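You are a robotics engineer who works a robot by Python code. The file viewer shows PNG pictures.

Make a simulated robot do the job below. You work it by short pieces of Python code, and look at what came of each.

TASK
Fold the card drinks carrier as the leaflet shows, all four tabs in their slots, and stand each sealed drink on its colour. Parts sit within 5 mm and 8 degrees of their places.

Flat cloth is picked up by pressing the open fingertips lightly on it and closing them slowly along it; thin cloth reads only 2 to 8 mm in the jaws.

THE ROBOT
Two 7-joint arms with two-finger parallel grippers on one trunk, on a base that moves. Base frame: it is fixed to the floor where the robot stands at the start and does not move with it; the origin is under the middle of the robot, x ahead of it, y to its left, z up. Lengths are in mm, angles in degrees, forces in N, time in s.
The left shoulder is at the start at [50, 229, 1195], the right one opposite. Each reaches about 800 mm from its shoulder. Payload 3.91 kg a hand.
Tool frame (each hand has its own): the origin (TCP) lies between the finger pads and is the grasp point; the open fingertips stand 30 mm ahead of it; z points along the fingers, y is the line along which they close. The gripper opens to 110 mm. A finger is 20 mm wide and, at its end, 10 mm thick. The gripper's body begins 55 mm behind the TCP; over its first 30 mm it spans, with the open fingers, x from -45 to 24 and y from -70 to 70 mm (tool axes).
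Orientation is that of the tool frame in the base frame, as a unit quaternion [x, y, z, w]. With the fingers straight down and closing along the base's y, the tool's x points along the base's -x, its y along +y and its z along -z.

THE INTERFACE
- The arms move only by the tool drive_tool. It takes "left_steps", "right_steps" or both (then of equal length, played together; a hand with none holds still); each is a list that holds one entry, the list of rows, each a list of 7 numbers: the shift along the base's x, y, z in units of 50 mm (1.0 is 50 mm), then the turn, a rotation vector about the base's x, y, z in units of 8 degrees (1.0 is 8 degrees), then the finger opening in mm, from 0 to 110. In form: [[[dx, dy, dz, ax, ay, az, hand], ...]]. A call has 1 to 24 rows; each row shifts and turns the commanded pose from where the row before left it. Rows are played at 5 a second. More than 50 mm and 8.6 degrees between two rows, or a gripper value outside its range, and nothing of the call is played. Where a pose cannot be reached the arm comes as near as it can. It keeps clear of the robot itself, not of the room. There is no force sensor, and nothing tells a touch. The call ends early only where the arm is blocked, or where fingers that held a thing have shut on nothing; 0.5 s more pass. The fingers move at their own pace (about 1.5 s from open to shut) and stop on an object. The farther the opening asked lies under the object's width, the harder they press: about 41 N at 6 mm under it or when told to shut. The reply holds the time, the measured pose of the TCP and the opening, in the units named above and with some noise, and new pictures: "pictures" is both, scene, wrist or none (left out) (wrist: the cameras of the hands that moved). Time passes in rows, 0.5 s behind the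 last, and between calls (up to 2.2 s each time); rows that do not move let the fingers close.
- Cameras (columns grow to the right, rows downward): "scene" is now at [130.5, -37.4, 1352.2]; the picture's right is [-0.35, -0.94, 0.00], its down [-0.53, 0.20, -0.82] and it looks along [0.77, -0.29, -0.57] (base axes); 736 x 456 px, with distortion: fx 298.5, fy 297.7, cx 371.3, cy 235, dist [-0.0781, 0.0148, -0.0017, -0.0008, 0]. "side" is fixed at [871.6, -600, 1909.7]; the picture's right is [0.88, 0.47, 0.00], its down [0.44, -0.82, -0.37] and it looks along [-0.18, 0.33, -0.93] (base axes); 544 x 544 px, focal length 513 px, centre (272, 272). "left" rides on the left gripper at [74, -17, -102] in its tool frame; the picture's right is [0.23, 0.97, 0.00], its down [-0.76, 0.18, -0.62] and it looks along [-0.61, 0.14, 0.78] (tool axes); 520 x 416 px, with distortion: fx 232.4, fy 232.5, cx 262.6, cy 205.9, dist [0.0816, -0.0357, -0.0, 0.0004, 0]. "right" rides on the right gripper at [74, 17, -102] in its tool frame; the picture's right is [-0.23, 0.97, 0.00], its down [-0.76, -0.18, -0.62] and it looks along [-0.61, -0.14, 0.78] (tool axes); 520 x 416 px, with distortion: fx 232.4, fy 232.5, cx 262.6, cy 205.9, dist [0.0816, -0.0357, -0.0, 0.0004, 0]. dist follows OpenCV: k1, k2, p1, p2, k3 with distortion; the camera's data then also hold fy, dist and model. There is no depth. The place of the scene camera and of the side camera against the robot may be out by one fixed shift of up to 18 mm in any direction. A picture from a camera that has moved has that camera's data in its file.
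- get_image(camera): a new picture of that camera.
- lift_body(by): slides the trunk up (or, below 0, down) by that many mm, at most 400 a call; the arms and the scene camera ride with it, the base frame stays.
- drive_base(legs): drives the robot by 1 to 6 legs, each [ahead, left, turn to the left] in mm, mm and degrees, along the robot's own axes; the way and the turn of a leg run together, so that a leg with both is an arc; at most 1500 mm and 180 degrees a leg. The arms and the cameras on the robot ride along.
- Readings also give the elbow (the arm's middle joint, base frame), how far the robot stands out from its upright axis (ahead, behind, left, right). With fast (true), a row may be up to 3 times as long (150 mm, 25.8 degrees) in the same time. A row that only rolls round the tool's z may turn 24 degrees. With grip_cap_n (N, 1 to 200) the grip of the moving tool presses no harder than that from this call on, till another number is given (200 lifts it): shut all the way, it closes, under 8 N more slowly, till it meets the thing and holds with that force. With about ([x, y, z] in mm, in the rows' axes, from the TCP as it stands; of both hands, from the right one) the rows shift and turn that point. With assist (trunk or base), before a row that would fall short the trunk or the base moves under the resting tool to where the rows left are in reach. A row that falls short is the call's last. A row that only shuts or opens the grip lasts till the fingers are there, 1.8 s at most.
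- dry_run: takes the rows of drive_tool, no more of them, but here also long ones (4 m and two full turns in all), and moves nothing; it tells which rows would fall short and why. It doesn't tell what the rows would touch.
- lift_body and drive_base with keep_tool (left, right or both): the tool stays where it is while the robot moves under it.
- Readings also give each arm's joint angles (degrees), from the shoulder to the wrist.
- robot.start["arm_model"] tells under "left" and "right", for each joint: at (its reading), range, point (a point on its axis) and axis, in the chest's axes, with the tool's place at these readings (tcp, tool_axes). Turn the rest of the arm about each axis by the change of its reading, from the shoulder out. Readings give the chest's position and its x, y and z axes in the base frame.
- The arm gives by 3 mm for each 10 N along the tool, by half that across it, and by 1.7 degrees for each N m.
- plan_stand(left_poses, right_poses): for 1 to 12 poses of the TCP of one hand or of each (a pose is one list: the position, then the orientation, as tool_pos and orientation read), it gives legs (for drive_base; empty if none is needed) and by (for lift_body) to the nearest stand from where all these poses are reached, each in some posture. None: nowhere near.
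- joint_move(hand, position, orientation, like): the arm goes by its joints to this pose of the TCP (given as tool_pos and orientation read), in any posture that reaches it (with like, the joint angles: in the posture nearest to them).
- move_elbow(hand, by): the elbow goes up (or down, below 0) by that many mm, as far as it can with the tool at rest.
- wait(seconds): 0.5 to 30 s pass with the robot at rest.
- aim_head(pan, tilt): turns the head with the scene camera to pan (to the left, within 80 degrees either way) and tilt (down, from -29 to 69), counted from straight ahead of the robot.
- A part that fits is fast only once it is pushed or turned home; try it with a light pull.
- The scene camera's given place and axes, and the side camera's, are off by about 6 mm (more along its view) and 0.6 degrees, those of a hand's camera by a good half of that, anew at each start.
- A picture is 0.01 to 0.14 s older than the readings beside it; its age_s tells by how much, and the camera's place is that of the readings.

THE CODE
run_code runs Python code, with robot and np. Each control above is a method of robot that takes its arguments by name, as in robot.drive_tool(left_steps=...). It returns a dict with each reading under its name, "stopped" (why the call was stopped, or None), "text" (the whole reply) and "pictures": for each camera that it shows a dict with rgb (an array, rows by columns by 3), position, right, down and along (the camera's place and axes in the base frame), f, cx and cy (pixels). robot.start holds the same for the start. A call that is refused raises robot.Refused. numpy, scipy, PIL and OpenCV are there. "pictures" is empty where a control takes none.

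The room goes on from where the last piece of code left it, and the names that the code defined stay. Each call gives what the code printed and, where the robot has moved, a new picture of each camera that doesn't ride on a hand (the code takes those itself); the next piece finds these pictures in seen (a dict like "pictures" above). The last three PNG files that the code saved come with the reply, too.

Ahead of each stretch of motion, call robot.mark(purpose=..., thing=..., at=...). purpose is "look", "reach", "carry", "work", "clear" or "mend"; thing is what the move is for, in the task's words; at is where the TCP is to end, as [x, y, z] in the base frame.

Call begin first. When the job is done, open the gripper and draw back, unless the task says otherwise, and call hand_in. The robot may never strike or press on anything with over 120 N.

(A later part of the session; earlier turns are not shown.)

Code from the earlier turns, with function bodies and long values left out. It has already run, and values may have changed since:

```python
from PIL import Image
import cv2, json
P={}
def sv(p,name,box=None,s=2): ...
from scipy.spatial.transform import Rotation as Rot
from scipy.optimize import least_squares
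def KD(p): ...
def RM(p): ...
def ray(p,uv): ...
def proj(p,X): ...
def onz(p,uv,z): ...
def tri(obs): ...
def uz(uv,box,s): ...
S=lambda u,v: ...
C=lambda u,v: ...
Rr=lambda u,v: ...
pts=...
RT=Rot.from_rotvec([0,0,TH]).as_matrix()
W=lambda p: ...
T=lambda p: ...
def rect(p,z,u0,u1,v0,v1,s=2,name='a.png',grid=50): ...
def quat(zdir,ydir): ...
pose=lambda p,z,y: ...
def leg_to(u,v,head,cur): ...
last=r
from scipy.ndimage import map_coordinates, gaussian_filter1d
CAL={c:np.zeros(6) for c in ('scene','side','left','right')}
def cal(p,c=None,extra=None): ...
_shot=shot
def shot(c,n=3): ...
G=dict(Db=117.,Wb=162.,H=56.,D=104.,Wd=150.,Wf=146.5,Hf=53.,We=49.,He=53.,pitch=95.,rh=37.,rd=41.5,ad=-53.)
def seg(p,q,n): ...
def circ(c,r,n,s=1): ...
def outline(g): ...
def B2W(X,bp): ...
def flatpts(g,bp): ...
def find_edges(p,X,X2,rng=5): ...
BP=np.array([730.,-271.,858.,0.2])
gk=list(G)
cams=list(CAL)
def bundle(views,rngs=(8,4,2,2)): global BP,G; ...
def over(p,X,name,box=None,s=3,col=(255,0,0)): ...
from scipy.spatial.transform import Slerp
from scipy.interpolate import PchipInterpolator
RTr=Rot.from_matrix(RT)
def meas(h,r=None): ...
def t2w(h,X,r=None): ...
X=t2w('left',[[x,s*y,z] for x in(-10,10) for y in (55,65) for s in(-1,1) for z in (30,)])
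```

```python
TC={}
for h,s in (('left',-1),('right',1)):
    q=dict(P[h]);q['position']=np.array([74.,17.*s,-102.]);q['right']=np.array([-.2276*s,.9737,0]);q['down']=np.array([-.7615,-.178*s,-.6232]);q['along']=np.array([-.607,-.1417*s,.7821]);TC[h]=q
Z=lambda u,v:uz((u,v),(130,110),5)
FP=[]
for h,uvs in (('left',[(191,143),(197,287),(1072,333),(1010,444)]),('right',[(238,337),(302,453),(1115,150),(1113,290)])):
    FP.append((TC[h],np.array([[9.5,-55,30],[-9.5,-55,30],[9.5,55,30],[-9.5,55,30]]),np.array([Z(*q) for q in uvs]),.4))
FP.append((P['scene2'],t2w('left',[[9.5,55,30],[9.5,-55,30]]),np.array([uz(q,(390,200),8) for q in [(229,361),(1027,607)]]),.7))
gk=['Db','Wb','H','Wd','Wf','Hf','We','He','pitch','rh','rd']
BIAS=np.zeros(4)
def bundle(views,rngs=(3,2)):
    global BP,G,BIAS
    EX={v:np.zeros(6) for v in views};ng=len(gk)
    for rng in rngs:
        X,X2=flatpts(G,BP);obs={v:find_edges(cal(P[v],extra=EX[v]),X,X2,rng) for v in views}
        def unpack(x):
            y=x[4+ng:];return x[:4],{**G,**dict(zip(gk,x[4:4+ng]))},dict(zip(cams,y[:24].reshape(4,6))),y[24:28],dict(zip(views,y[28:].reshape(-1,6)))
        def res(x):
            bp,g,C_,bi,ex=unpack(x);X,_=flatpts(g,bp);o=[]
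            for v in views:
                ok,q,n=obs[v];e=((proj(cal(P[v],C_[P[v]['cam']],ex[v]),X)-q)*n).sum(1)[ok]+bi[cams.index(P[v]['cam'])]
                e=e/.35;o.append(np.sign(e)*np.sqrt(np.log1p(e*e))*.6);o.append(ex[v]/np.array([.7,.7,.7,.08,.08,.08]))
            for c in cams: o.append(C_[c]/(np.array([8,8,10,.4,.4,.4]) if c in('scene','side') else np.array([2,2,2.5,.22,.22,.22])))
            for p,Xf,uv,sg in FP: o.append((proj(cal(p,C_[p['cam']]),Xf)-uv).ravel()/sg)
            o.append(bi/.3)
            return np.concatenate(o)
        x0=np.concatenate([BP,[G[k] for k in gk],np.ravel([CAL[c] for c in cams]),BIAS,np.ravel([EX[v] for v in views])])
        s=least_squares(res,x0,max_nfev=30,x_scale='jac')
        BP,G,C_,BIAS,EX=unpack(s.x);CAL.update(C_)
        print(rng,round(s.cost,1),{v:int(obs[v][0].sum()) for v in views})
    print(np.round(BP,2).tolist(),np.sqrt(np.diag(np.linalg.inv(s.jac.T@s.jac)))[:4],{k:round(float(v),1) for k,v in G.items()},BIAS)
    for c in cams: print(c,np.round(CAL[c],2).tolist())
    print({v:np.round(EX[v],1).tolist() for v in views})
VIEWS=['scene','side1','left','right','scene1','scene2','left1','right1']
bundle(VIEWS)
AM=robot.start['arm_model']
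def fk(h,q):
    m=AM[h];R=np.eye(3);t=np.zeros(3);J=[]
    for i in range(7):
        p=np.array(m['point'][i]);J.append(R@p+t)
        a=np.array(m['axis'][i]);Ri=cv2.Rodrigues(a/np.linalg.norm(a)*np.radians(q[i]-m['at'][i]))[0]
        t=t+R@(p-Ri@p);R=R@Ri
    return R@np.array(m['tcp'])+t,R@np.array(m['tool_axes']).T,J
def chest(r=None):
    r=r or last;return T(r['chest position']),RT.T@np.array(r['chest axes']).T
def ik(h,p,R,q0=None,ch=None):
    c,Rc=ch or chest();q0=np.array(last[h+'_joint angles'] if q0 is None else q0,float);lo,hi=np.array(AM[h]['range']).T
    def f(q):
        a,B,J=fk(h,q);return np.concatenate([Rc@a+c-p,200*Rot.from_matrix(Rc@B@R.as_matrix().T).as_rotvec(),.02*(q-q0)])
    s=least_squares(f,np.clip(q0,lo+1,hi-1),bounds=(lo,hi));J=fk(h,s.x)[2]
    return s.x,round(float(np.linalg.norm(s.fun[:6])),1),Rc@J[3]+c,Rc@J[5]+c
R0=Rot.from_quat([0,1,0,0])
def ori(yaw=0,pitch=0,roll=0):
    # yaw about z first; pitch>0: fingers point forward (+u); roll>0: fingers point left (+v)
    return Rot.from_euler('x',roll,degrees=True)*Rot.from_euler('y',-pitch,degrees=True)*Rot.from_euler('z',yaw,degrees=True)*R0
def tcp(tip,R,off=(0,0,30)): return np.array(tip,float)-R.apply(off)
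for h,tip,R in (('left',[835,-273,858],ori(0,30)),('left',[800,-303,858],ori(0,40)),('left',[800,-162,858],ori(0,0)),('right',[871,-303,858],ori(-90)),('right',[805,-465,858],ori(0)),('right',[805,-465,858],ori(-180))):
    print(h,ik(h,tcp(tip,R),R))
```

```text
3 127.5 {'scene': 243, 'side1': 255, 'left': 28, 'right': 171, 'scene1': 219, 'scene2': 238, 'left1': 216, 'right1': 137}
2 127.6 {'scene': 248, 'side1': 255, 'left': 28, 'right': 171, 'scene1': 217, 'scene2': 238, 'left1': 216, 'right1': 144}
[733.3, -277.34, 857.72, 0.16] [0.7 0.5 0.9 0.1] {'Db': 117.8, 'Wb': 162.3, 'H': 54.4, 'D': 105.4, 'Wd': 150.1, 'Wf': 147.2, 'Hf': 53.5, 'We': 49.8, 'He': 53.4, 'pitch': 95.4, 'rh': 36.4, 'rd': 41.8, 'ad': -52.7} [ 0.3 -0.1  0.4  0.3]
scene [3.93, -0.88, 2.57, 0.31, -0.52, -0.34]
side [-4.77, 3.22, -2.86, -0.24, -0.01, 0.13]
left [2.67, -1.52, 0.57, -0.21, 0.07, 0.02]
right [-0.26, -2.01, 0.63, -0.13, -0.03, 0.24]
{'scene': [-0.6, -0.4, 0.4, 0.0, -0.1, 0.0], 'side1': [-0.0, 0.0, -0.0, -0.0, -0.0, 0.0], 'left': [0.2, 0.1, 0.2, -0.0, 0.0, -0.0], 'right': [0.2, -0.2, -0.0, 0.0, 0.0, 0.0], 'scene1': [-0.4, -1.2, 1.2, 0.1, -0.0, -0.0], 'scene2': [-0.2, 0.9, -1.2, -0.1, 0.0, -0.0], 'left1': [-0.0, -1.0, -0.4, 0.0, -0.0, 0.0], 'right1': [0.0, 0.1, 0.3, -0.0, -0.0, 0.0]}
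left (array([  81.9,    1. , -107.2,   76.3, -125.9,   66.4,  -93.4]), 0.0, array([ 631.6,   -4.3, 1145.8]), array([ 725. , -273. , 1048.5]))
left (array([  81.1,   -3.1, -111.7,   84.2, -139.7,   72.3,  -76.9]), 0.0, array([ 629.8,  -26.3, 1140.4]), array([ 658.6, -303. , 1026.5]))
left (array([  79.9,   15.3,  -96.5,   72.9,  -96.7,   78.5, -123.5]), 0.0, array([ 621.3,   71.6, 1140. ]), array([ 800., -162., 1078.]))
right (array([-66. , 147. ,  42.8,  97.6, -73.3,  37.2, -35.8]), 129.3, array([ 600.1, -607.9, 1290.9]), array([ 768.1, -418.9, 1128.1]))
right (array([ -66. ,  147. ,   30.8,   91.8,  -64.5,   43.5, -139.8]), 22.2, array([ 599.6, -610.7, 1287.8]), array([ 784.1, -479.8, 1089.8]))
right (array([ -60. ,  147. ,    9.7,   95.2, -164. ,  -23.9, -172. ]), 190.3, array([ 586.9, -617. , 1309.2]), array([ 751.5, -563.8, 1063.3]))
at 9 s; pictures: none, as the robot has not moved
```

```python
CMD={h:meas(h) for h in('left','right')}
def interp(h,wps):
    p,R,g=CMD[h];ts=[0];ps=[p];Rs=[R];gs=[g]
    for w in wps: ts.append(ts[-1]+w[3]);ps.append(np.array(w[0],float));Rs.append(w[1]);gs.append(w[2])
    t=np.arange(1,ts[-1]+1)
    pp=PchipInterpolator([-1]+ts+[ts[-1]+1],[ps[0]]+ps+[ps[-1]])(t);RR=Slerp(ts,Rot.concatenate(Rs))(t);gg=np.interp(t,ts,gs)
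    return [(pp[i],RR[i],float(gg[i])) for i in range(len(t))]
def rows(h,poses,start=None):
    p,R,g=start or CMD[h];o=[]
    for q,S_,gg in poses:
        o.append([float(a) for a in list(W(q-p)/50)+list(np.degrees(W((S_*R.inv()).as_rotvec()))/8)+[min(110,max(0,gg))]]);p,R=q,S_
    return o
def status(hs=('left','right')):
    for h in hs:
        p,R,g=meas(h);print(h,'tcp',p,'err',p-CMD[h][0],'rot',np.degrees((R*CMD[h][1].inv()).as_rotvec()),'g',g,'q',np.round(last[h+'_joint angles']).astype(int),'elb',T(last[h+'_elbow']).round())
def play(left=None,right=None,dry=False,quiet=False,**kw):
    global last
    d={h:v for h,v in(('left',left),('right',right)) if v};n=max(len(v) for v in d.values())
    d={h:v+[v[-1]]*(n-len(v)) for h,v in d.items()}
    if dry:
        k=int(np.ceil(n/24));a={h+'_steps':[rows(h,v[::-1][::k][::-1])] for h,v in d.items()};print(robot.dry_run(**a)['text']);return
    for h,v in d.items():
        rr=np.array(rows(h,v));assert np.linalg.norm(rr[:,:3],axis=1).max()<=1 and np.linalg.norm(rr[:,3:6],axis=1).max()<=1.07,(h,np.linalg.norm(rr[:,:3],axis=1).max(),np.linalg.norm(rr[:,3:6],axis=1).max())
    for i in range(0,n,24):
        a={h+'_steps':[rows(h,v[i:i+24])] for h,v in d.items()}
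        last=robot.drive_tool(**a,**kw)
        for h,v in d.items(): CMD[h]=v[min(n,i+24)-1]
        extra=last['text'].split('head pan')[1].split('\n')[1:]
        if extra: print(extra)
        if last['stopped']:
            print('STOPPED',last['stopped']);status(d)
            for h in d: CMD[h]=meas(h)[:2]+(CMD[h][2],)
            return False
    if not quiet: status(d)
    return True
def mark(purpose,thing,p): robot.mark(purpose=purpose,thing=thing,at=[round(float(a),1) for a in W(p)])
def boxes(h,g):
    s=-1 if h=='left' else 1;B=[]
    for k in(-1,1): B+=[((0,k*(g/2+5),15),(10,5,15)),((0,k*(g/2+7.5),-27.5),(11,7.5,27.5))]
    return B+[((0,0,-80),(25,70,25)),((-35,0,-80),(15,25,25)),((0,0,-128),(38,38,23)),((0,0,-190),(48,48,48)),((84,19*s,-114),(20,20,20))]
_g=np.array([[a,b,c] for a in(-1,-.5,0,.5,1) for b in(-1,-.5,0,.5,1) for c in(-1,-.5,0,.5,1) if (abs(a)==1)+(abs(b)==1)+(abs(c)==1)>=2])
def hpts(h,po,first=0):
    return po[0]+po[1].apply(np.vstack([np.array(c)+_g*np.array(e) for c,e in boxes(h,po[2])[first:]]))
def bsdf(X,c,e):
    q=np.abs(X-np.array(c))-np.array(e);return np.linalg.norm(np.maximum(q,0),axis=1)+np.minimum(q.max(1),0)
def hsdf(h,po,X,first=0):
    Y=po[1].inv().apply(X-po[0]);return np.min([bsdf(Y,c,e) for c,e in boxes(h,po[2])[first:]],0)
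def gap(l,r): return round(float(min(hsdf('left',l,hpts('right',r)).min(),hsdf('right',r,hpts('left',l)).min())),1)
for k,pr in (('leafTR',(803,240)),('leafBR',(726,588))):
    print(k,[T(a) if i==0 else a for i,a in enumerate(tri([(cal(P['side']),pts[k][0]),(cal(P['scene']),pts[k][1]),(cal(P['scene2']),Rr(*pr))]))])
over(cal(P['scene2']),W(hpts('left',meas('left'))),'a.png',(380,0,640,300),3)
over(cal(P['side1']),W(hpts('left',meas('left'))),'b.png',(110,140,250,300),6)
rng=np.random.default_rng(0)
def iks(h,p,R,n=30,ch=None):
    lo,hi=np.array(AM[h]['range']).T;o=[]
    for i in range(n):
        q,e,el,wr=ik(h,p,R,rng.uniform(lo,hi),ch)
        if e<1: o.append((round(float(np.minimum(q-lo,hi-q).min())),q.round(),el.round()))
    return sorted(o,key=lambda a:-a[0])
for a in iks('right',tcp([850,-330,900],ori(-90)),ori(-90),40): print(a)
print(T(onz(cal(P['left1']),Rr(500,40),856)),T(onz(cal(P['left1']),Rr(800,150),856)),T(onz(cal(P['right1']),Rr(600,20),856)))
```

```text
leafTR [array([ 798.3,  -61.5, 1121.6]), [2.1, 3.3, 1.7]]
leafBR [array([648. , -63.1, 861.3]), [1.2, 2.7, 2.4]]
(40, array([  91.,   20., -107.,   68.,  -83.,   75.,  -41.]), array([ 645., -537., 1195.]))
(40, array([  91.,   20., -106.,   68.,  -83.,   75.,  -41.]), array([ 645., -537., 1194.]))
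(37, array([  88.,   21., -101.,   68.,  -87.,   78.,  -41.]), array([ 644., -540., 1180.]))
(33, array([  89.,   21., -102.,   68.,   94.,  -77.,  139.]), array([ 644., -540., 1184.]))
(30, array([  96.,   18., -117.,   68.,  106.,  -70.,  138.]), array([ 646., -527., 1220.]))
(29, array([  97.,   18., -118.,   68.,  -74.,   69.,  -42.]), array([ 646., -527., 1221.]))
(28, array([ 78.,  21., -84.,  68.,  79., -87., 139.]), array([ 638., -542., 1137.]))
(20, array([  70.,   19.,  -69.,   68., -113.,   95.,  -44.]), array([ 630., -534., 1100.]))
(16, array([ 67.,  18., -63.,  68.,  62., -99., 135.]), array([ 626., -528., 1085.]))
(6, array([  56.,   10.,  -41.,   68., -139.,  109.,  -54.]), array([ 610., -492., 1038.]))
(0, array([ 110.,    6., -147.,   68.,  -42.,   54.,  -53.]), array([ 641., -471., 1284.]))
(0, array([  50.,   -1.,  -21.,   68., -163.,  115.,  -66.]), array([ 592., -439., 1010.]))
(0, array([ 48., -23.,  14.,  68., 152., 113., -91.]), array([ 567., -335., 1020.]))
(0, array([  50.,   -1.,  -21.,   68.,   17., -115.,  114.]), array([ 592., -440., 1011.]))
(0, array([  50.,   -1.,  -21.,   68.,   17., -115.,  114.]), array([ 592., -440., 1010.]))
(0, array([  50.,   -1.,  -21.,   68.,   17., -115.,  114.]), array([ 592., -440., 1011.]))
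(0, array([ 48., -23.,  14.,  68., 152., 113., -91.]), array([ 567., -335., 1020.]))
[ 571.2 -236.8  856. ] [574.4 -39.2 856. ] [ 582.7 -538.9  856. ]
at 9 s; pictures: a.png, b.png
```

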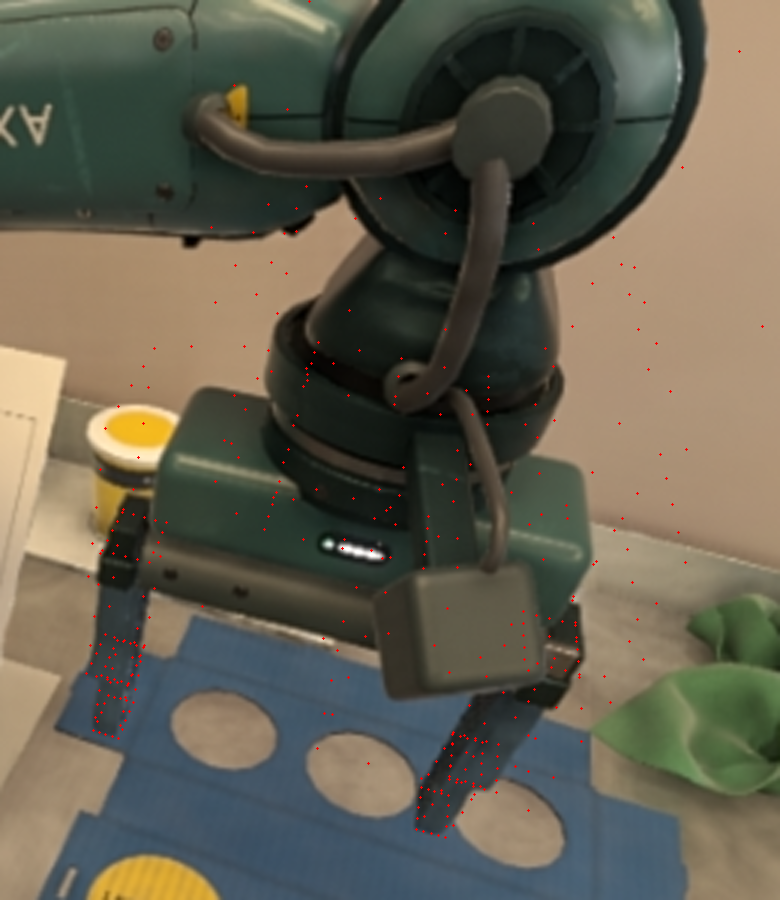

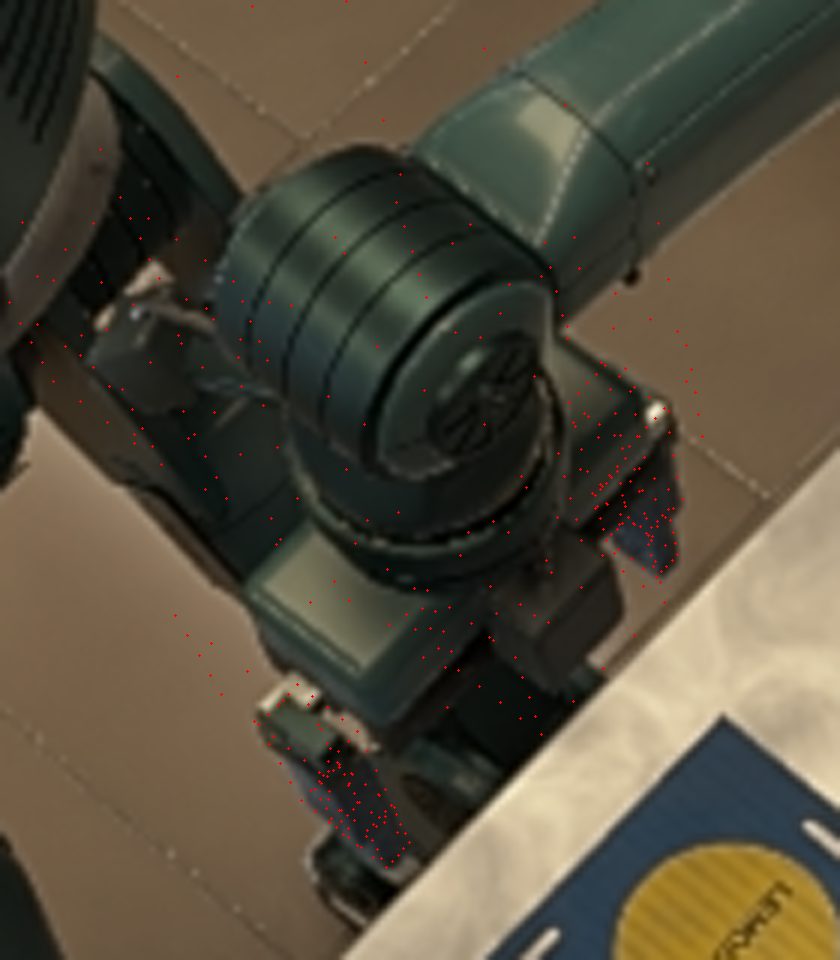

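```python
def boxes(h,g):
    s=-1 if h=='left' else 1;B=[]
    for k in(-1,1): B+=[((0,k*(g/2+5),15),(10,5,15)),((0,k*(g/2+7),-27.5),(11,7,27.5))]
    return B+[((0,0,-58),(14,g/2+15,8)),((0,0,-80),(25,58,25)),((-35,0,-80),(15,25,25)),((0,0,-128),(33,33,23)),((0,0,-190),(44,44,44)),((82,19*s,-112),(16,16,16))]
def B(a,b,z=0,bp=None): return T(B2W([a,b,z],BP if bp is None else bp))
def hold(a,z,lean=40,bp=None,b=0,g=85.4):
    R=ori((BP if bp is None else bp)[3],lean);return (tcp(B(a,b,z,bp),R,(10,0,30)),R,g)
A3=G['H']+G['D']
def hookF(a,z,g,b=0,bp=None,pitch=0):
    R=ori(-90+(BP if bp is None else bp)[3],pitch);return (tcp(B(a,b,z,bp),R,(0,g/2,30)),R,g)
print(ori(-90).as_matrix())
for ah in (85,95,105):
    print(ah,[gap(hold(ah,0),hookF(A3+53*np.cos(np.radians(f)),53*np.sin(np.radians(f))-2,g)) for f,g in((0,82),(20,75),(45,50),(70,20))],[gap(hold(ah,0),hookF(A3+x,z,10)) for x,z in((0,38),(-20,35),(-28,28))])
h0=hold(95,10)
pl=interp('left',[(h0[0]+[-45,15,70],ori(0,30),88,6),h0+(4,)])
print(min(hpts('left',p,4)[:,2].min() for p in pl))
play(left=pl,dry=True)
mark('reach','card drinks carrier',h0[0])
play(left=pl)
P['left2']=shot('left');P['right2']=shot('right')
X,_=flatpts(G,BP);over(cal(P['left2']),X,'a.png',None,2)
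```

```text
[[-0.  1.  0.]
 [ 1.  0.  0.]
 [ 0.  0. -1.]]
85 [37.5, 37.8, 41.5, 44.5] [28.1, 10.9, 0.3]
95 [27.5, 27.8, 32.6, 36.8] [20.5, 3.2, -7.4]
105 [17.5, 17.8, 24.6, 29.2] [12.8, -4.4, -14.9]
907.6858712239889
every row is in reach
left tcp [ 817.7 -277.5  896.8] err [ 1.  -0.4 -0.3] rot [-0.3  0.1 -0.1] g 85.1 q [  82    2 -108   82 -139   69  -84] elb [ 635.   -3. 1146.]
at 11 s; pictures: scene, side, a.png
```

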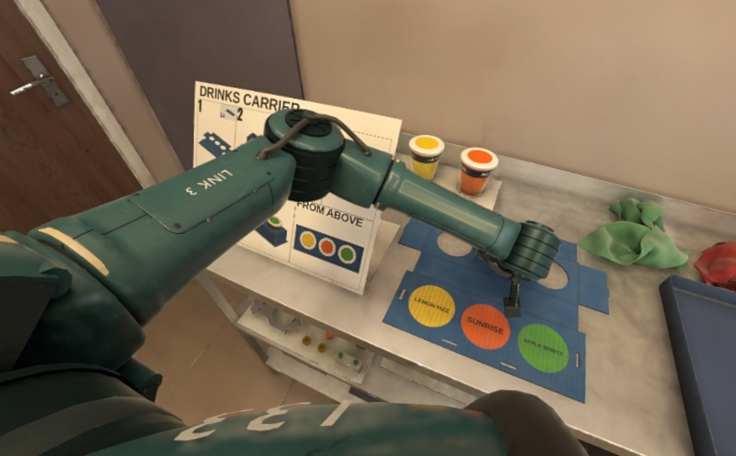

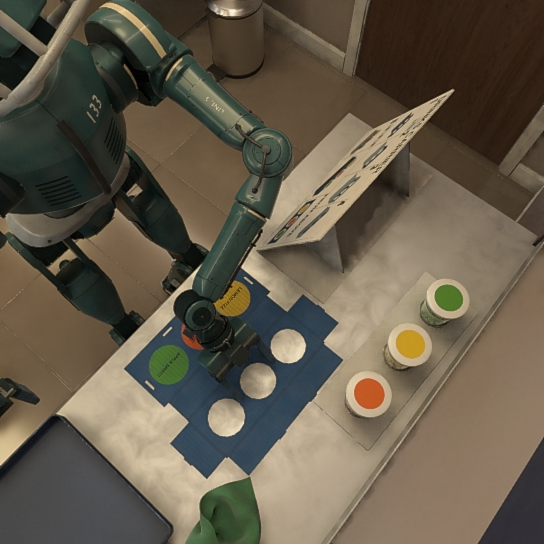

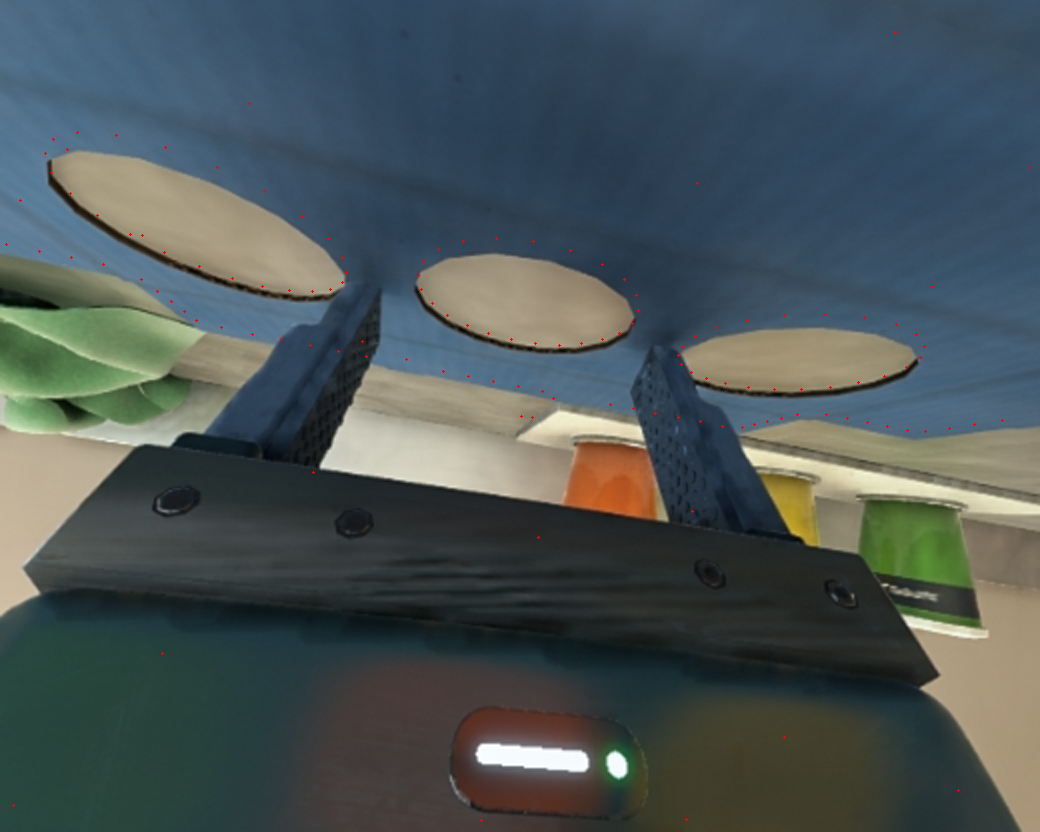

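```python
def fitpose(ps,bp,free=(0,1,3),names=None,rngs=(8,4,2),pf=None):
    bp=np.array(bp,float);nm=np.array(outline(G)[0]);sel=np.ones(len(nm),bool) if names is None else np.isin(nm,names);free=list(free)
    for rg in rngs:
        X,X2=flatpts(G,bp);obs=[find_edges(cal(p),X,X2,rg) for p in ps]
        def f(x):
            b=bp.copy();b[free]=x;X,_=flatpts(G,b)
            return np.concatenate([(((proj(cal(p),X)-q)*n).sum(1)+BIAS[cams.index(p['cam'])])[ok&sel] for p,(ok,q,n) in zip(ps,obs)])
        s=least_squares(f,bp[free],loss='cauchy',f_scale=max(.4,rg/4));bp[free]=s.x
    print('fit',np.round(bp,2).tolist(),len(s.fun),round(float(np.median(np.abs(s.fun))),2));return bp
b=fitpose([P['left2']],BP+[0,0,3.5,0],free=(0,1,2,3))
sv(P['left2'],'a.png',(190,110,340,200),8)
p=cal(P['left2']);print(T(p['position']))
for a_,b_ in ((107.1+36.4,0),(107.1+36.4,-95.4),(107.1+36.4,95.4)):
    zs=np.arange(-5,3,.25);q=proj(p,B2W([[a_,b_,z] for z in zs],b))
    print(map_coordinates(p['rgb'][...,2].astype(float),[q[:,1],q[:,0]],order=1).round().astype(int))
```

```text
fit [736.31, -277.33, 860.26, -0.01] 92 0.7
[ 695.5 -293.6  926. ]
[126 126 125 125 125 126 127 128 126 110  94  78  60  43  27  12  15  19  23  33  50  67  83  96 109 121 129 130 131 132 133 133]
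[122 120 117 114 114 114 114 115 115 115 108  85  62  38  26  15   5  10  22  34  50  69  88 106 116 126 135 137 138 139 139 140]
[101  99  99  99 100 101 102 104 105 106  89  71  53  39  33  27  21  26  37  48  60  73  87 100 111 115 118 121 123 124 125 126]
at 11 s; pictures: a.png
```

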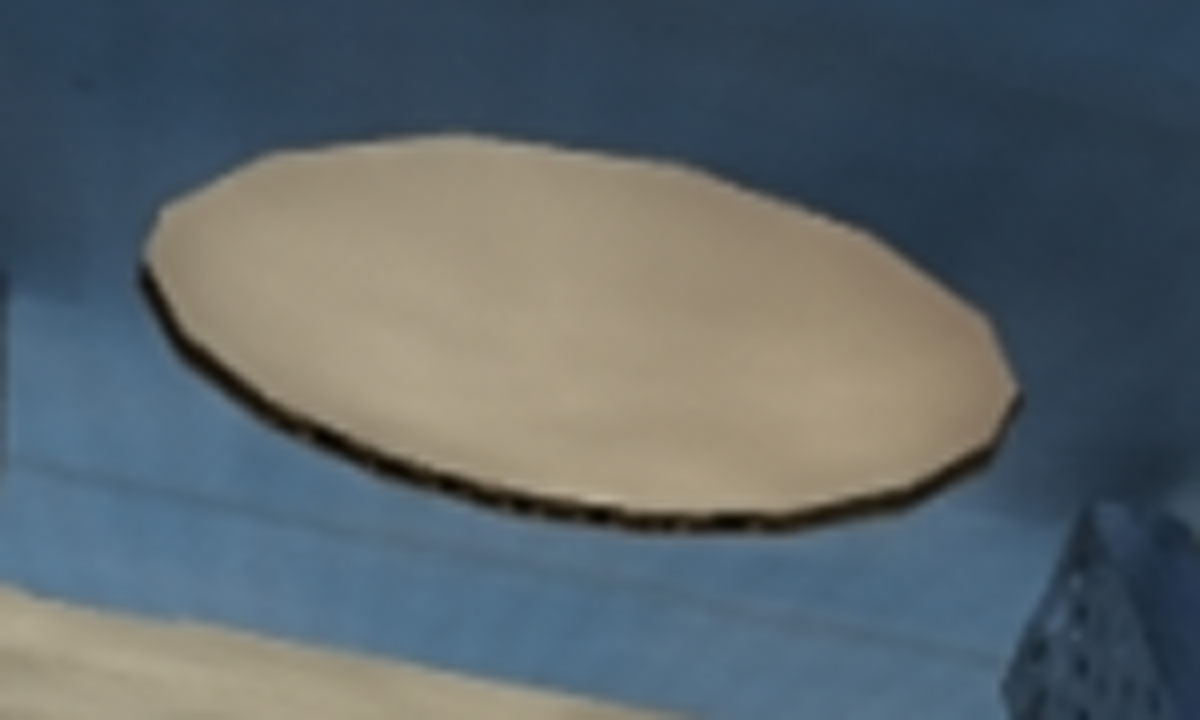

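```python
TK=2.5
def flatpts(g,bp,p=None):
    nm,X,Tn=outline(g);z=np.zeros((len(X),1))
    A=B2W(np.hstack([X,z]),bp);A2=B2W(np.hstack([X+Tn,z]),bp)
    if p is not None:
        t=A2-A;n=np.stack([t[:,1],-t[:,0]],1)
        disc=(X[:,0]<-5)&(X[:,0]>-100)&(np.abs(X[:,1])<145)
        f=(((p['position']-A)[:,:2]*n).sum(1)>0)&~disc
        A[f,2]-=TK;A2[f,2]-=TK
    return A,A2
import inspect
def bundle(views,rngs=(3,2)):
    global BP,G,BIAS
    EX={v:np.zeros(6) for v in views};ng=len(gk)
    for rng in rngs:
        obs={v:find_edges(cal(P[v],extra=EX[v]),*flatpts(G,BP,P[v]),rng) for v in views}
        dz={v:flatpts(G,BP,P[v])[0]-flatpts(G,BP)[0] for v in views}
        def unpack(x):
            y=x[4+ng:];return x[:4],{**G,**dict(zip(gk,x[4:4+ng]))},dict(zip(cams,y[:24].reshape(4,6))),y[24:28],dict(zip(views,y[28:].reshape(-1,6)))
        def res(x):
            bp,g,C_,bi,ex=unpack(x);X,_=flatpts(g,bp);o=[]
            for v in views:
                ok,q,n=obs[v];e=((proj(cal(P[v],C_[P[v]['cam']],ex[v]),X+dz[v])-q)*n).sum(1)[ok]+bi[cams.index(P[v]['cam'])]
                e=e/.35;o.append(np.sign(e)*np.sqrt(np.log1p(e*e))*.6);o.append(ex[v]/np.array([.7,.7,.7,.08,.08,.08]))
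            for c in cams: o.append(C_[c]/(np.array([8,8,10,.4,.4,.4]) if c in('scene','side') else np.array([2,2,2.5,.22,.22,.22])))
            for p,Xf,uv,sg in FP: o.append((proj(cal(p,C_[p['cam']]),Xf)-uv).ravel()/sg)
            o.append(bi/.3)
            return np.concatenate(o)
        x0=np.concatenate([BP,[G[k] for k in gk],np.ravel([CAL[c] for c in cams]),BIAS,np.ravel([EX[v] for v in views])])
        s=least_squares(res,x0,max_nfev=30,x_scale='jac')
        BP,G,C_,BIAS,EX=unpack(s.x);CAL.update(C_)
        print(rng,round(s.cost,1),{v:int(obs[v][0].sum()) for v in views})
    print(np.round(BP,2).tolist(),np.sqrt(np.diag(np.linalg.inv(s.jac.T@s.jac)))[:4],{k:round(float(v),1) for k,v in G.items()},BIAS)
    for c in cams: print(c,np.round(CAL[c],2).tolist())
BP[2]=860
VIEWS+=['left2'];bundle(VIEWS,(5,3,2))
over(cal(P['left2']),flatpts(G,BP,P['left2'])[0],'a.png',(0,50,520,260),3)
```

```text
5 103.9 {'scene': 245, 'side1': 255, 'left': 25, 'right': 171, 'scene1': 216, 'scene2': 238, 'left1': 216, 'right1': 133, 'left2': 72}
3 98.9 {'scene': 245, 'side1': 255, 'left': 27, 'right': 171, 'scene1': 218, 'scene2': 239, 'left1': 216, 'right1': 137, 'left2': 75}
2 98.5 {'scene': 247, 'side1': 255, 'left': 28, 'right': 171, 'scene1': 218, 'scene2': 238, 'left1': 216, 'right1': 141, 'left2': 73}
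[733.29, -277.42, 859.72, 0.16] [0.5 0.4 0.6 0.1] {'Db': 117.2, 'Wb': 162.1, 'H': 55.0, 'D': 105.4, 'Wd': 150.2, 'Wf': 147.2, 'Hf': 53.4, 'We': 49.6, 'He': 53.3, 'pitch': 95.2, 'rh': 36.3, 'rd': 41.2, 'ad': -52.7} [ 0.1 -0.2  0.1  0. ]
scene [4.26, -1.0, 2.84, 0.35, -0.54, -0.34]
side [-3.79, 5.21, -4.13, -0.13, -0.04, 0.16]
left [3.01, -1.71, 0.34, -0.29, -0.03, -0.04]
right [-0.28, -2.09, 0.57, -0.17, -0.03, 0.3]
at 11 s; pictures: a.png
```

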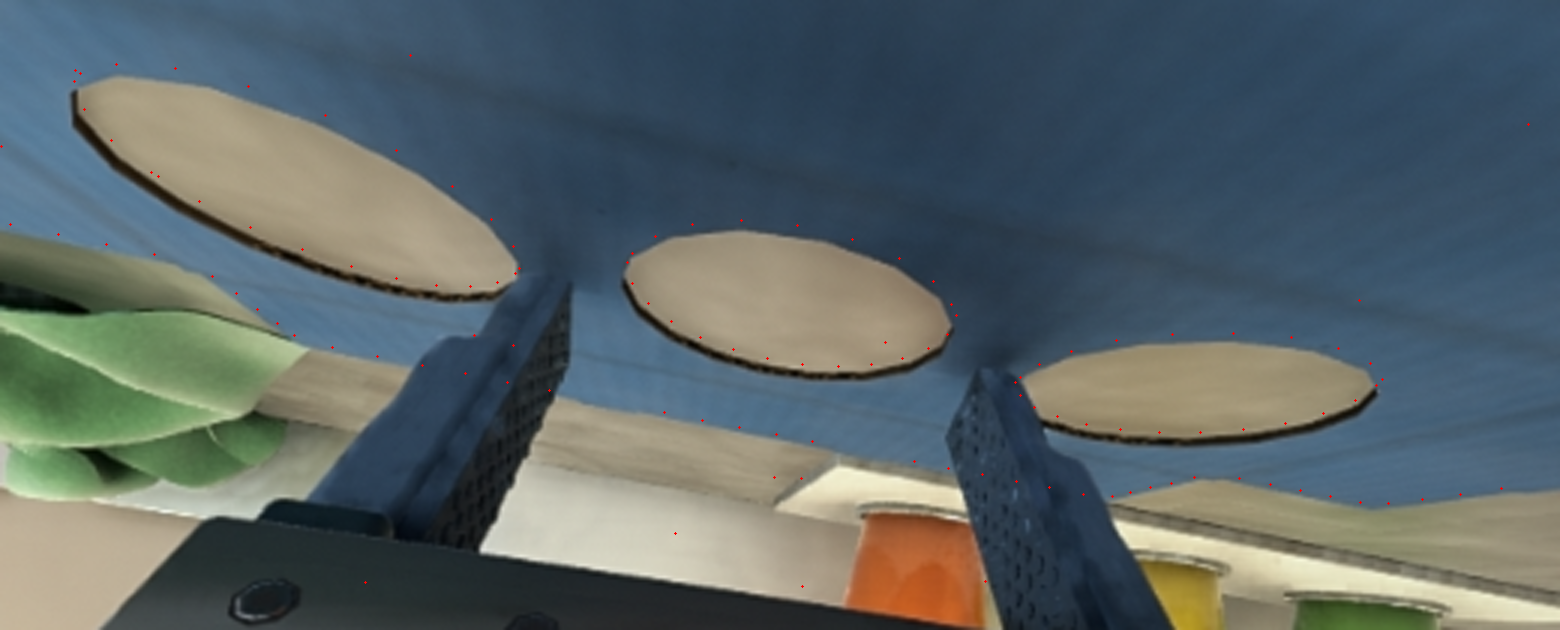

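```python
A3=G['H']+G['D'];BP[2]=860.2
h1=hold(90,-3.5)
mark('work','card drinks carrier',h1[0])
play(left=interp('left',[h1+(3,)]))
p,R,g=meas('left');print('tip',p+R.apply([10,47,30]),p+R.apply([10,-47,30]))
P['left3']=shot('left');over(cal(P['left3']),flatpts(G,BP,P['left3'])[0],'a.png',(0,50,520,260),3)
```

```text
left tcp [ 814.7 -277.   891.2] err [3.  0.1 5.1] rot [-0.  -0.8 -0. ] g 85.1 q [  81    2 -109   83 -140   70  -82] elb [ 628.   -1. 1140.]
tip [ 826.7 -230.1  861.9] [ 826.8 -324.1  862. ]
at 12 s; pictures: scene, side, a.png
```

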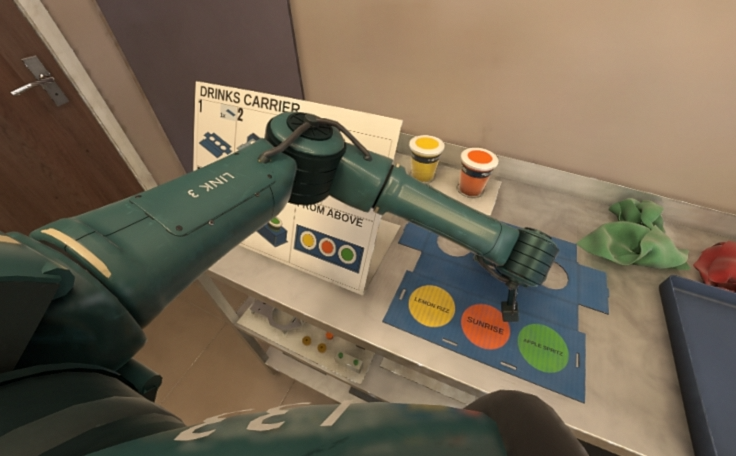

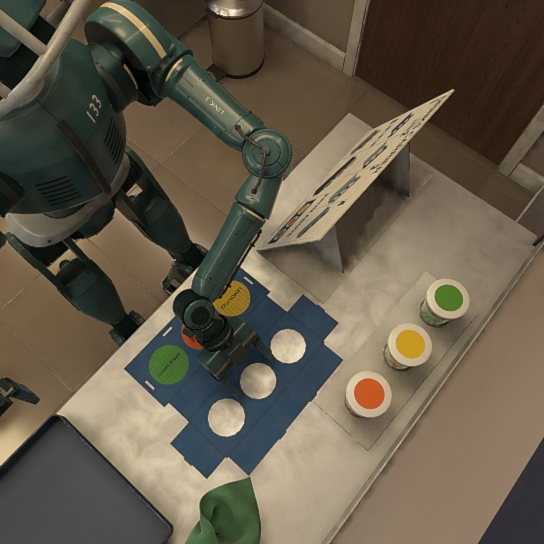

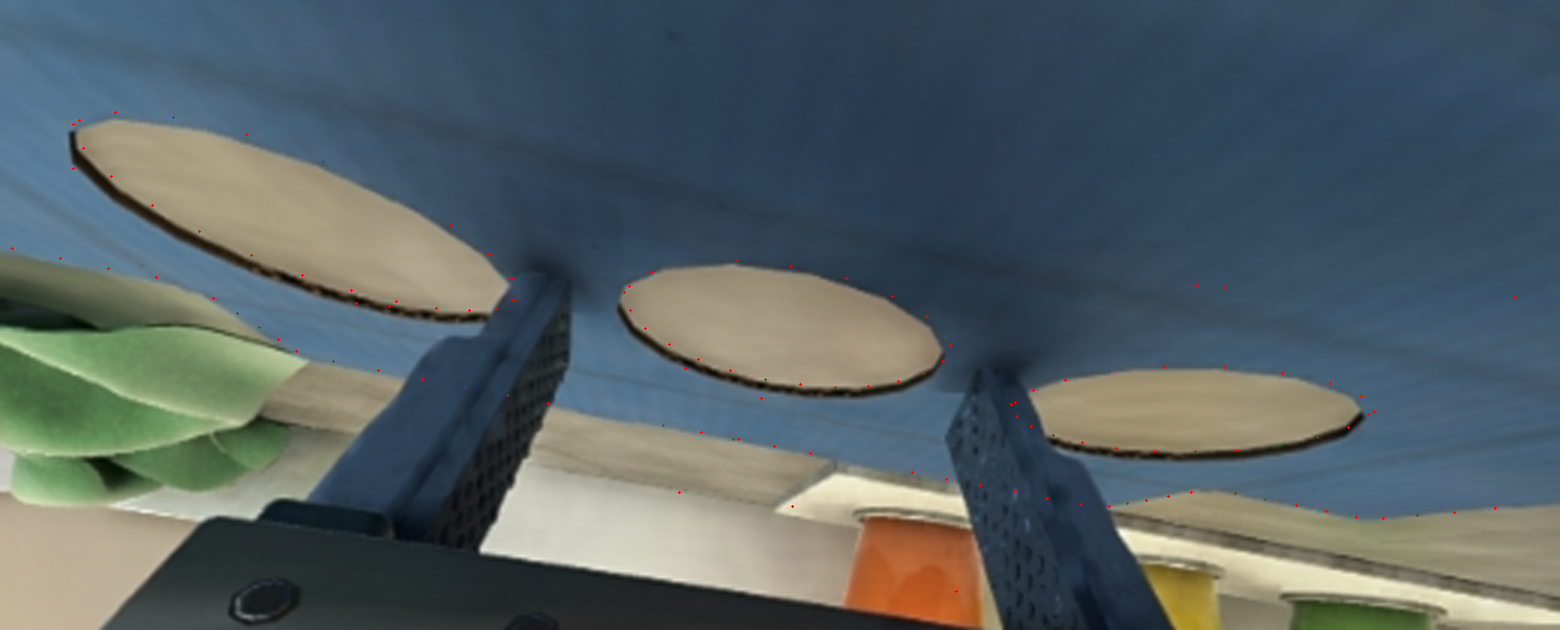

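```python
BP[2]=861.6
BP0=BP.copy()
p,R,g=CMD['left']
mark('work','card drinks carrier',p+[-32,-34,2])
play(left=interp('left',[(p+[-20,-10,2],R,g,4),(p+[-32,-34,2],R,g,4)]))
s=shot('side');sc=shot('scene')
b0=fitpose([P['side1']],BP0)
b1=fitpose([s],BP0+[-33,-33,0,0])
P['left4']=shot('left');sv(P['left4'],'a.png',(0,50,520,260),3)
```

```text
left tcp [ 781.6 -308.7  892.4] err [1.9 2.4 4.3] rot [ 0.  -0.4  0.4] g 85.1 q [  80   -3 -109   84 -140   75  -78] elb [ 628.  -26. 1134.]
fit [733.75, -277.44, 861.6, 0.16] 255 0.11
fit [703.34, -303.29, 861.6, 0.07] 214 0.1
at 14 s; pictures: scene, side, a.png
```

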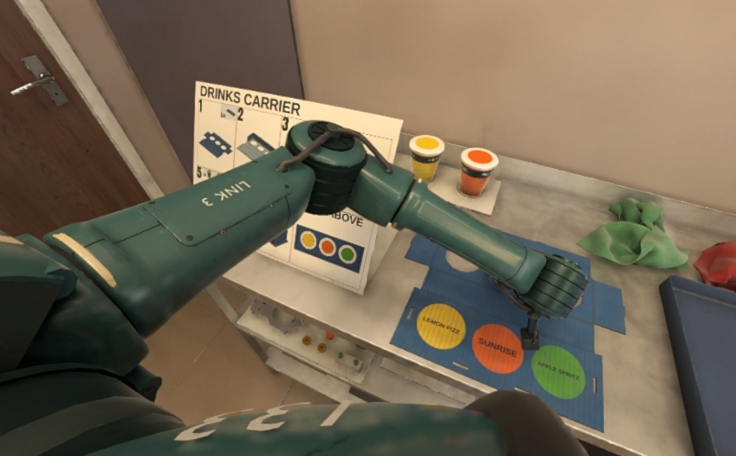

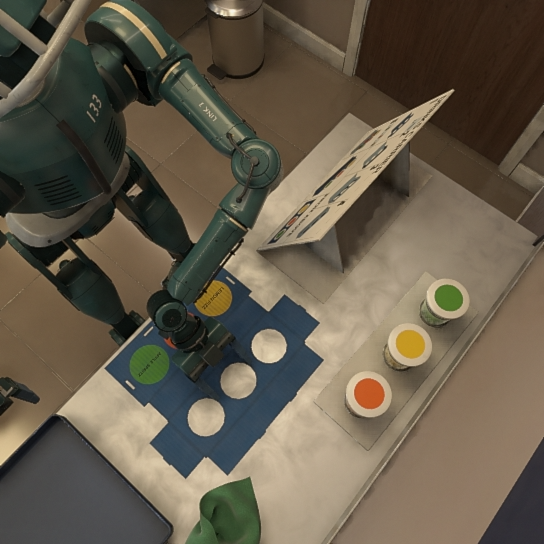

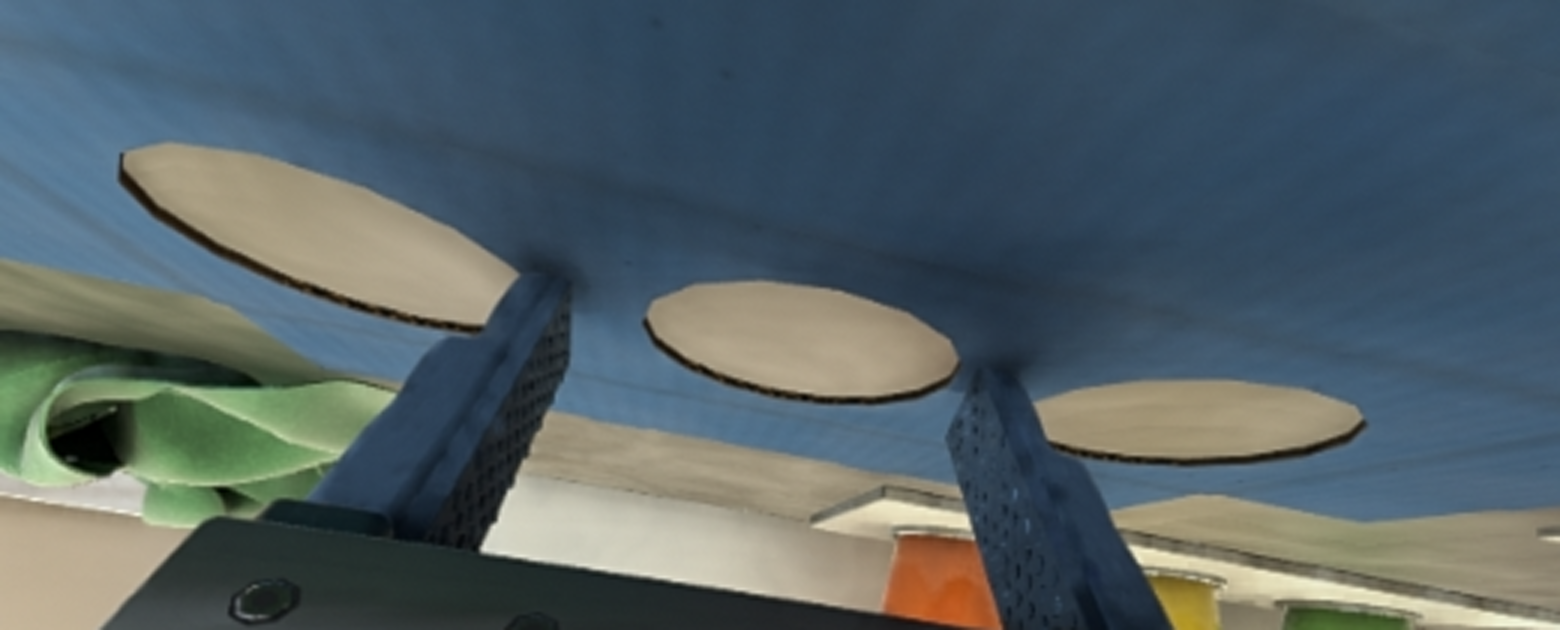

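```python
BP=b1+[-.4,0,0,0]
k0=hookF(A3+53.4+8,8,88)
pr=interp('right',[(k0[0]+[-20,-70,110],ori(-80),90,10),k0+(5,)])
print([gap(meas('left'),p) for p in pr])
play(right=pr,dry=True)
print(ik('right',k0[0],k0[1],[90,20,-105,68,-85,76,-41]))
```

```text
[186.5, 172.6, 157.7, 143.4, 131.0, 118.5, 115.2, 87.1, 63.6, 46.1, 33.0, 28.7, 31.1, 35.7, 32.9]
right hand would fall short: row 9, 10, 11, 12, 13, 14, 15 (row 9: joint 1, 2 at its end (1 is at the shoulder); short by 39.0 mm and 8.0 degrees; another posture of the arm reaches the last pose; with assist the robot looks for a place from which the rows are in reach)
(array([  85. ,   10.2, -104.4,   50.1,  -83.9,   75.2,  -48. ]), 0.0, array([ 651.7, -483. , 1164.4]), array([ 880.8, -303.1, 1089.6]))
at 14 s; pictures: scene, side
```

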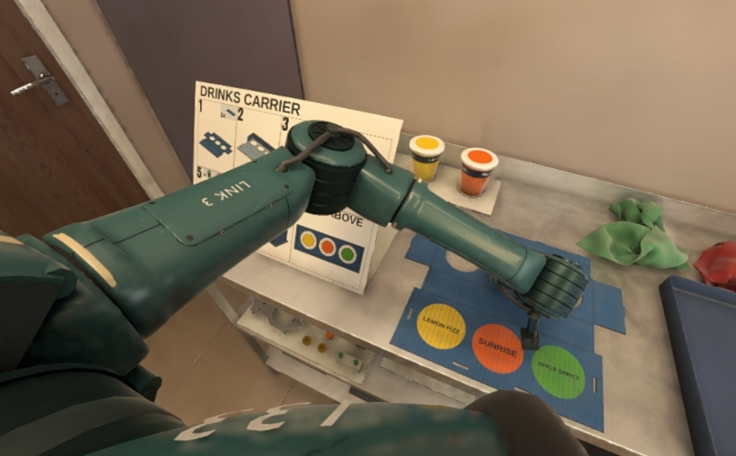

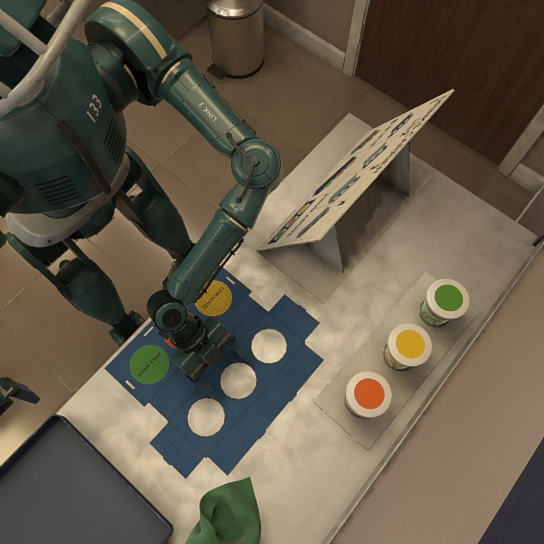

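```python
tp=np.array([845,-410,1030.]);tR=ori(-90)
q1=ik('right',tp,tR,[90,20,-105,68,-85,76,-41])[0];q0=np.array(last['right_joint angles'])
c,Rc=chest();ok=True
for t in np.linspace(0,1,9):
    a,Bm,J=fk('right',q0+(q1-q0)*t);po=(Rc@a+c,Rot.from_matrix(Rc@Bm),110);g_=gap(meas('left'),po);print(po[0],Rc@J[3]+c,g_);ok&=g_>40 and po[0][2]>980 and po[0][1]>-800
print(ok)
if ok:
    mark('reach','far flap of the carrier',tp)
    last=robot.joint_move(hand='right',position=[float(a) for a in W(tp)],orientation=[float(a) for a in (RTr*tR).as_quat()],like=[float(a) for a in q1])
    CMD['right']=(tp,tR,110);print(last['stopped']);status();print(last['chest position'])
    P['right5']=shot('right');over(cal(P['right5']),flatpts(G,BP,P['right5'])[0],'a.png',None,2)
```

```text
[ 652.  -601.8 1181.6] [ 388.1 -739.  1325.1] 190.3
[ 655.5 -644.4 1150.2] [ 366.5 -759.8 1273.9] 224.8
[ 668.3 -656.6 1104.9] [ 369.1 -768.7 1219. ] 241.3
[ 693.4 -636.7 1058.7] [ 394.9 -765.2 1171. ] 224.1
[ 726.  -590.8 1023. ] [ 438.9 -750.  1139.3] 182.5
[ 758.8 -531.  1002.9] [ 492.7 -724.3 1130.1] 134.5
[ 787.7 -472.4  997.5] [ 546.2 -689.8 1145.6] 98.4
[ 814.5 -429.2 1005.3] [ 589.8 -648.9 1183.8] 55.5
[ 845. -410. 1030.] [ 615.7 -603.5 1238.9] 54.3
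True
None
left tcp [ 780.6 -309.2  891. ] err [0.9 1.9 2.9] rot [ 0.  -0.4  0.4] g 85.1 q [  80   -4 -109   84 -140   74  -78] elb [ 629.  -29. 1137.]
right tcp [ 844.9 -409.6 1030.4] err [-0.1  0.4  0.4] rot [-0.1 -0.3 -0.1] g 110.1 q [ 100   34 -101   76  -81   86  -46] elb [ 619. -604. 1236.]
[223.5, -291.0, 1195.6]
at 19 s; pictures: scene, side, a.png
```

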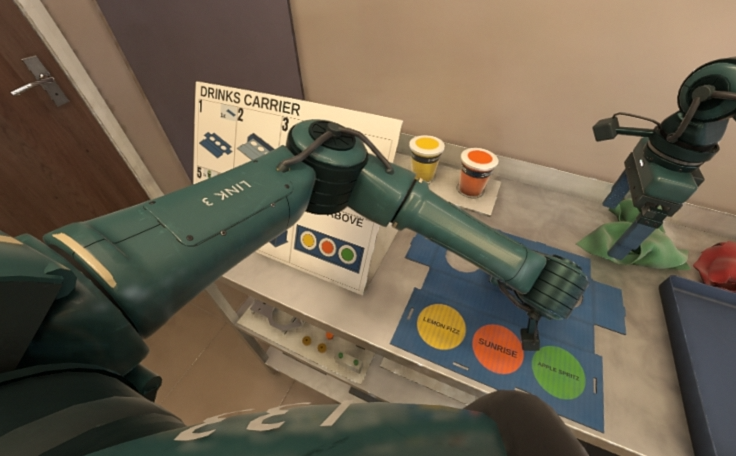

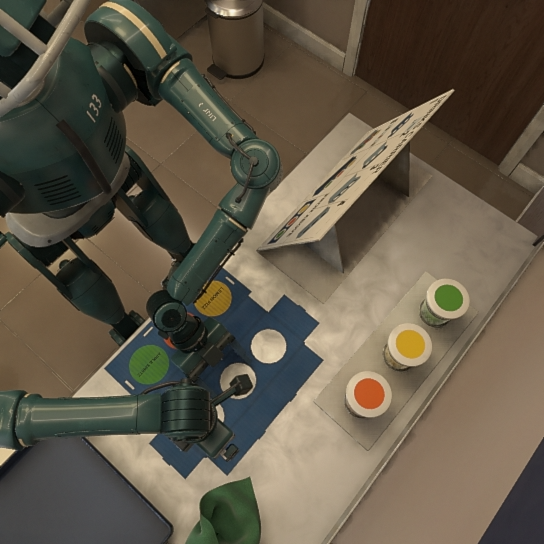

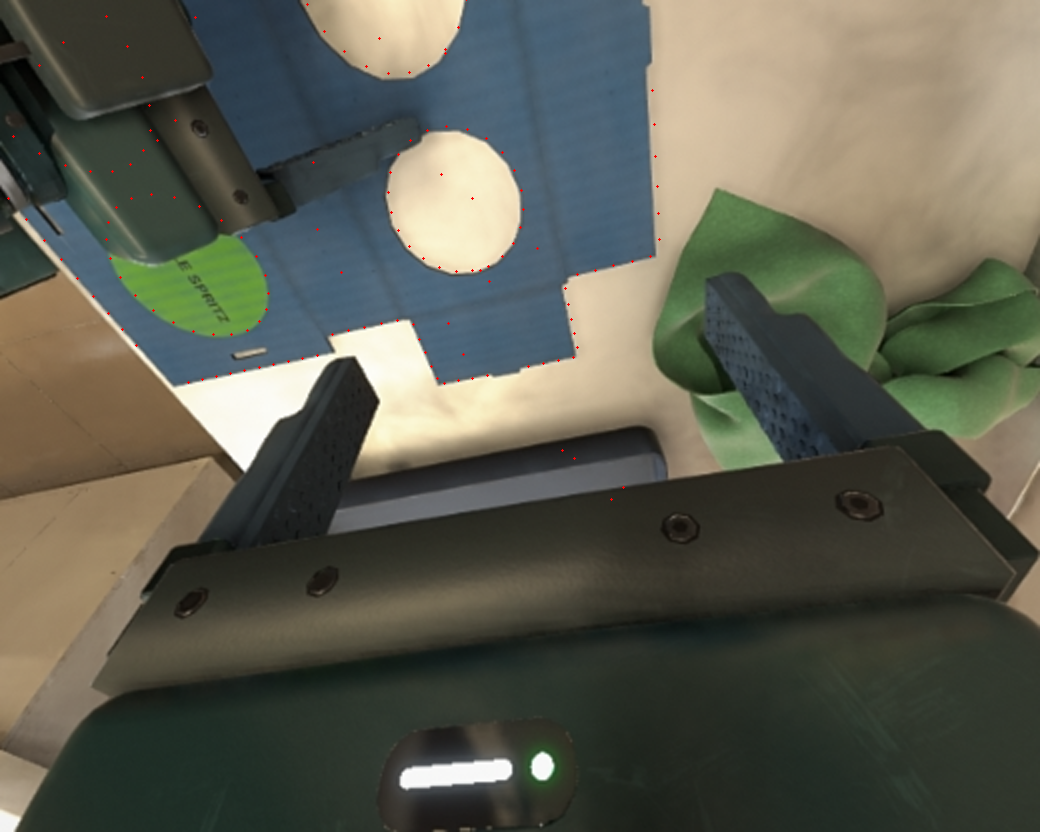

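```python
AE=A3+G['Hf']
k0=hookF(AE+5,-3.2,84,pitch=-0.8)
pr=interp('right',[(k0[0]+[2,-8,35],k0[1],84,6),(k0[0]+[0,0,5],k0[1],84,2),k0+(2,)])
p,R,g=CMD['left'];pl=interp('left',[(p+[1.5,1.8,-1.2],R,g,10)])
print([gap(meas('left'),p) for p in pr])
mark('reach','far flap of the carrier',k0[0])
play(left=pl,right=pr)
def padF():
    p,R,g=meas('right');return p+R.apply([0,g/2,30])-BP[:3]
print(padF())
pr_=shot('right');pl_=shot('left')
over(cal(pr_),flatpts(G,BP,pr_)[0],'a.png',(100,0,520,280),3);sv(pl_,'b.png',(130,100,400,260),5)
fitpose([pr_],BP,free=(0,1,2,3))
```

```text
[51.9, 43.4, 30.1, 29.0, 38.3, 42.5, 36.4, 33.8, 33.8, 33.8]
left tcp [ 780.6 -309.2  891. ] err [-0.6  0.1  4.1] rot [-0.  -0.4  0.2] g 85.1 q [  80   -4 -109   84 -140   74  -78] elb [ 629.  -29. 1137.]
right tcp [ 879.6 -303.8  891.7] err [-0.6 -0.7  2.7] rot [-0.1 -0.2  0. ] g 83.7 q [  83    9 -103   47  -85   76  -49] elb [ 652. -475. 1155.]
[218.2  -0.5  -0.4]
fit [700.17, -305.86, 860.38, 0.07] 60 0.44
at 21 s; pictures: scene, side, a.png, b.png
```

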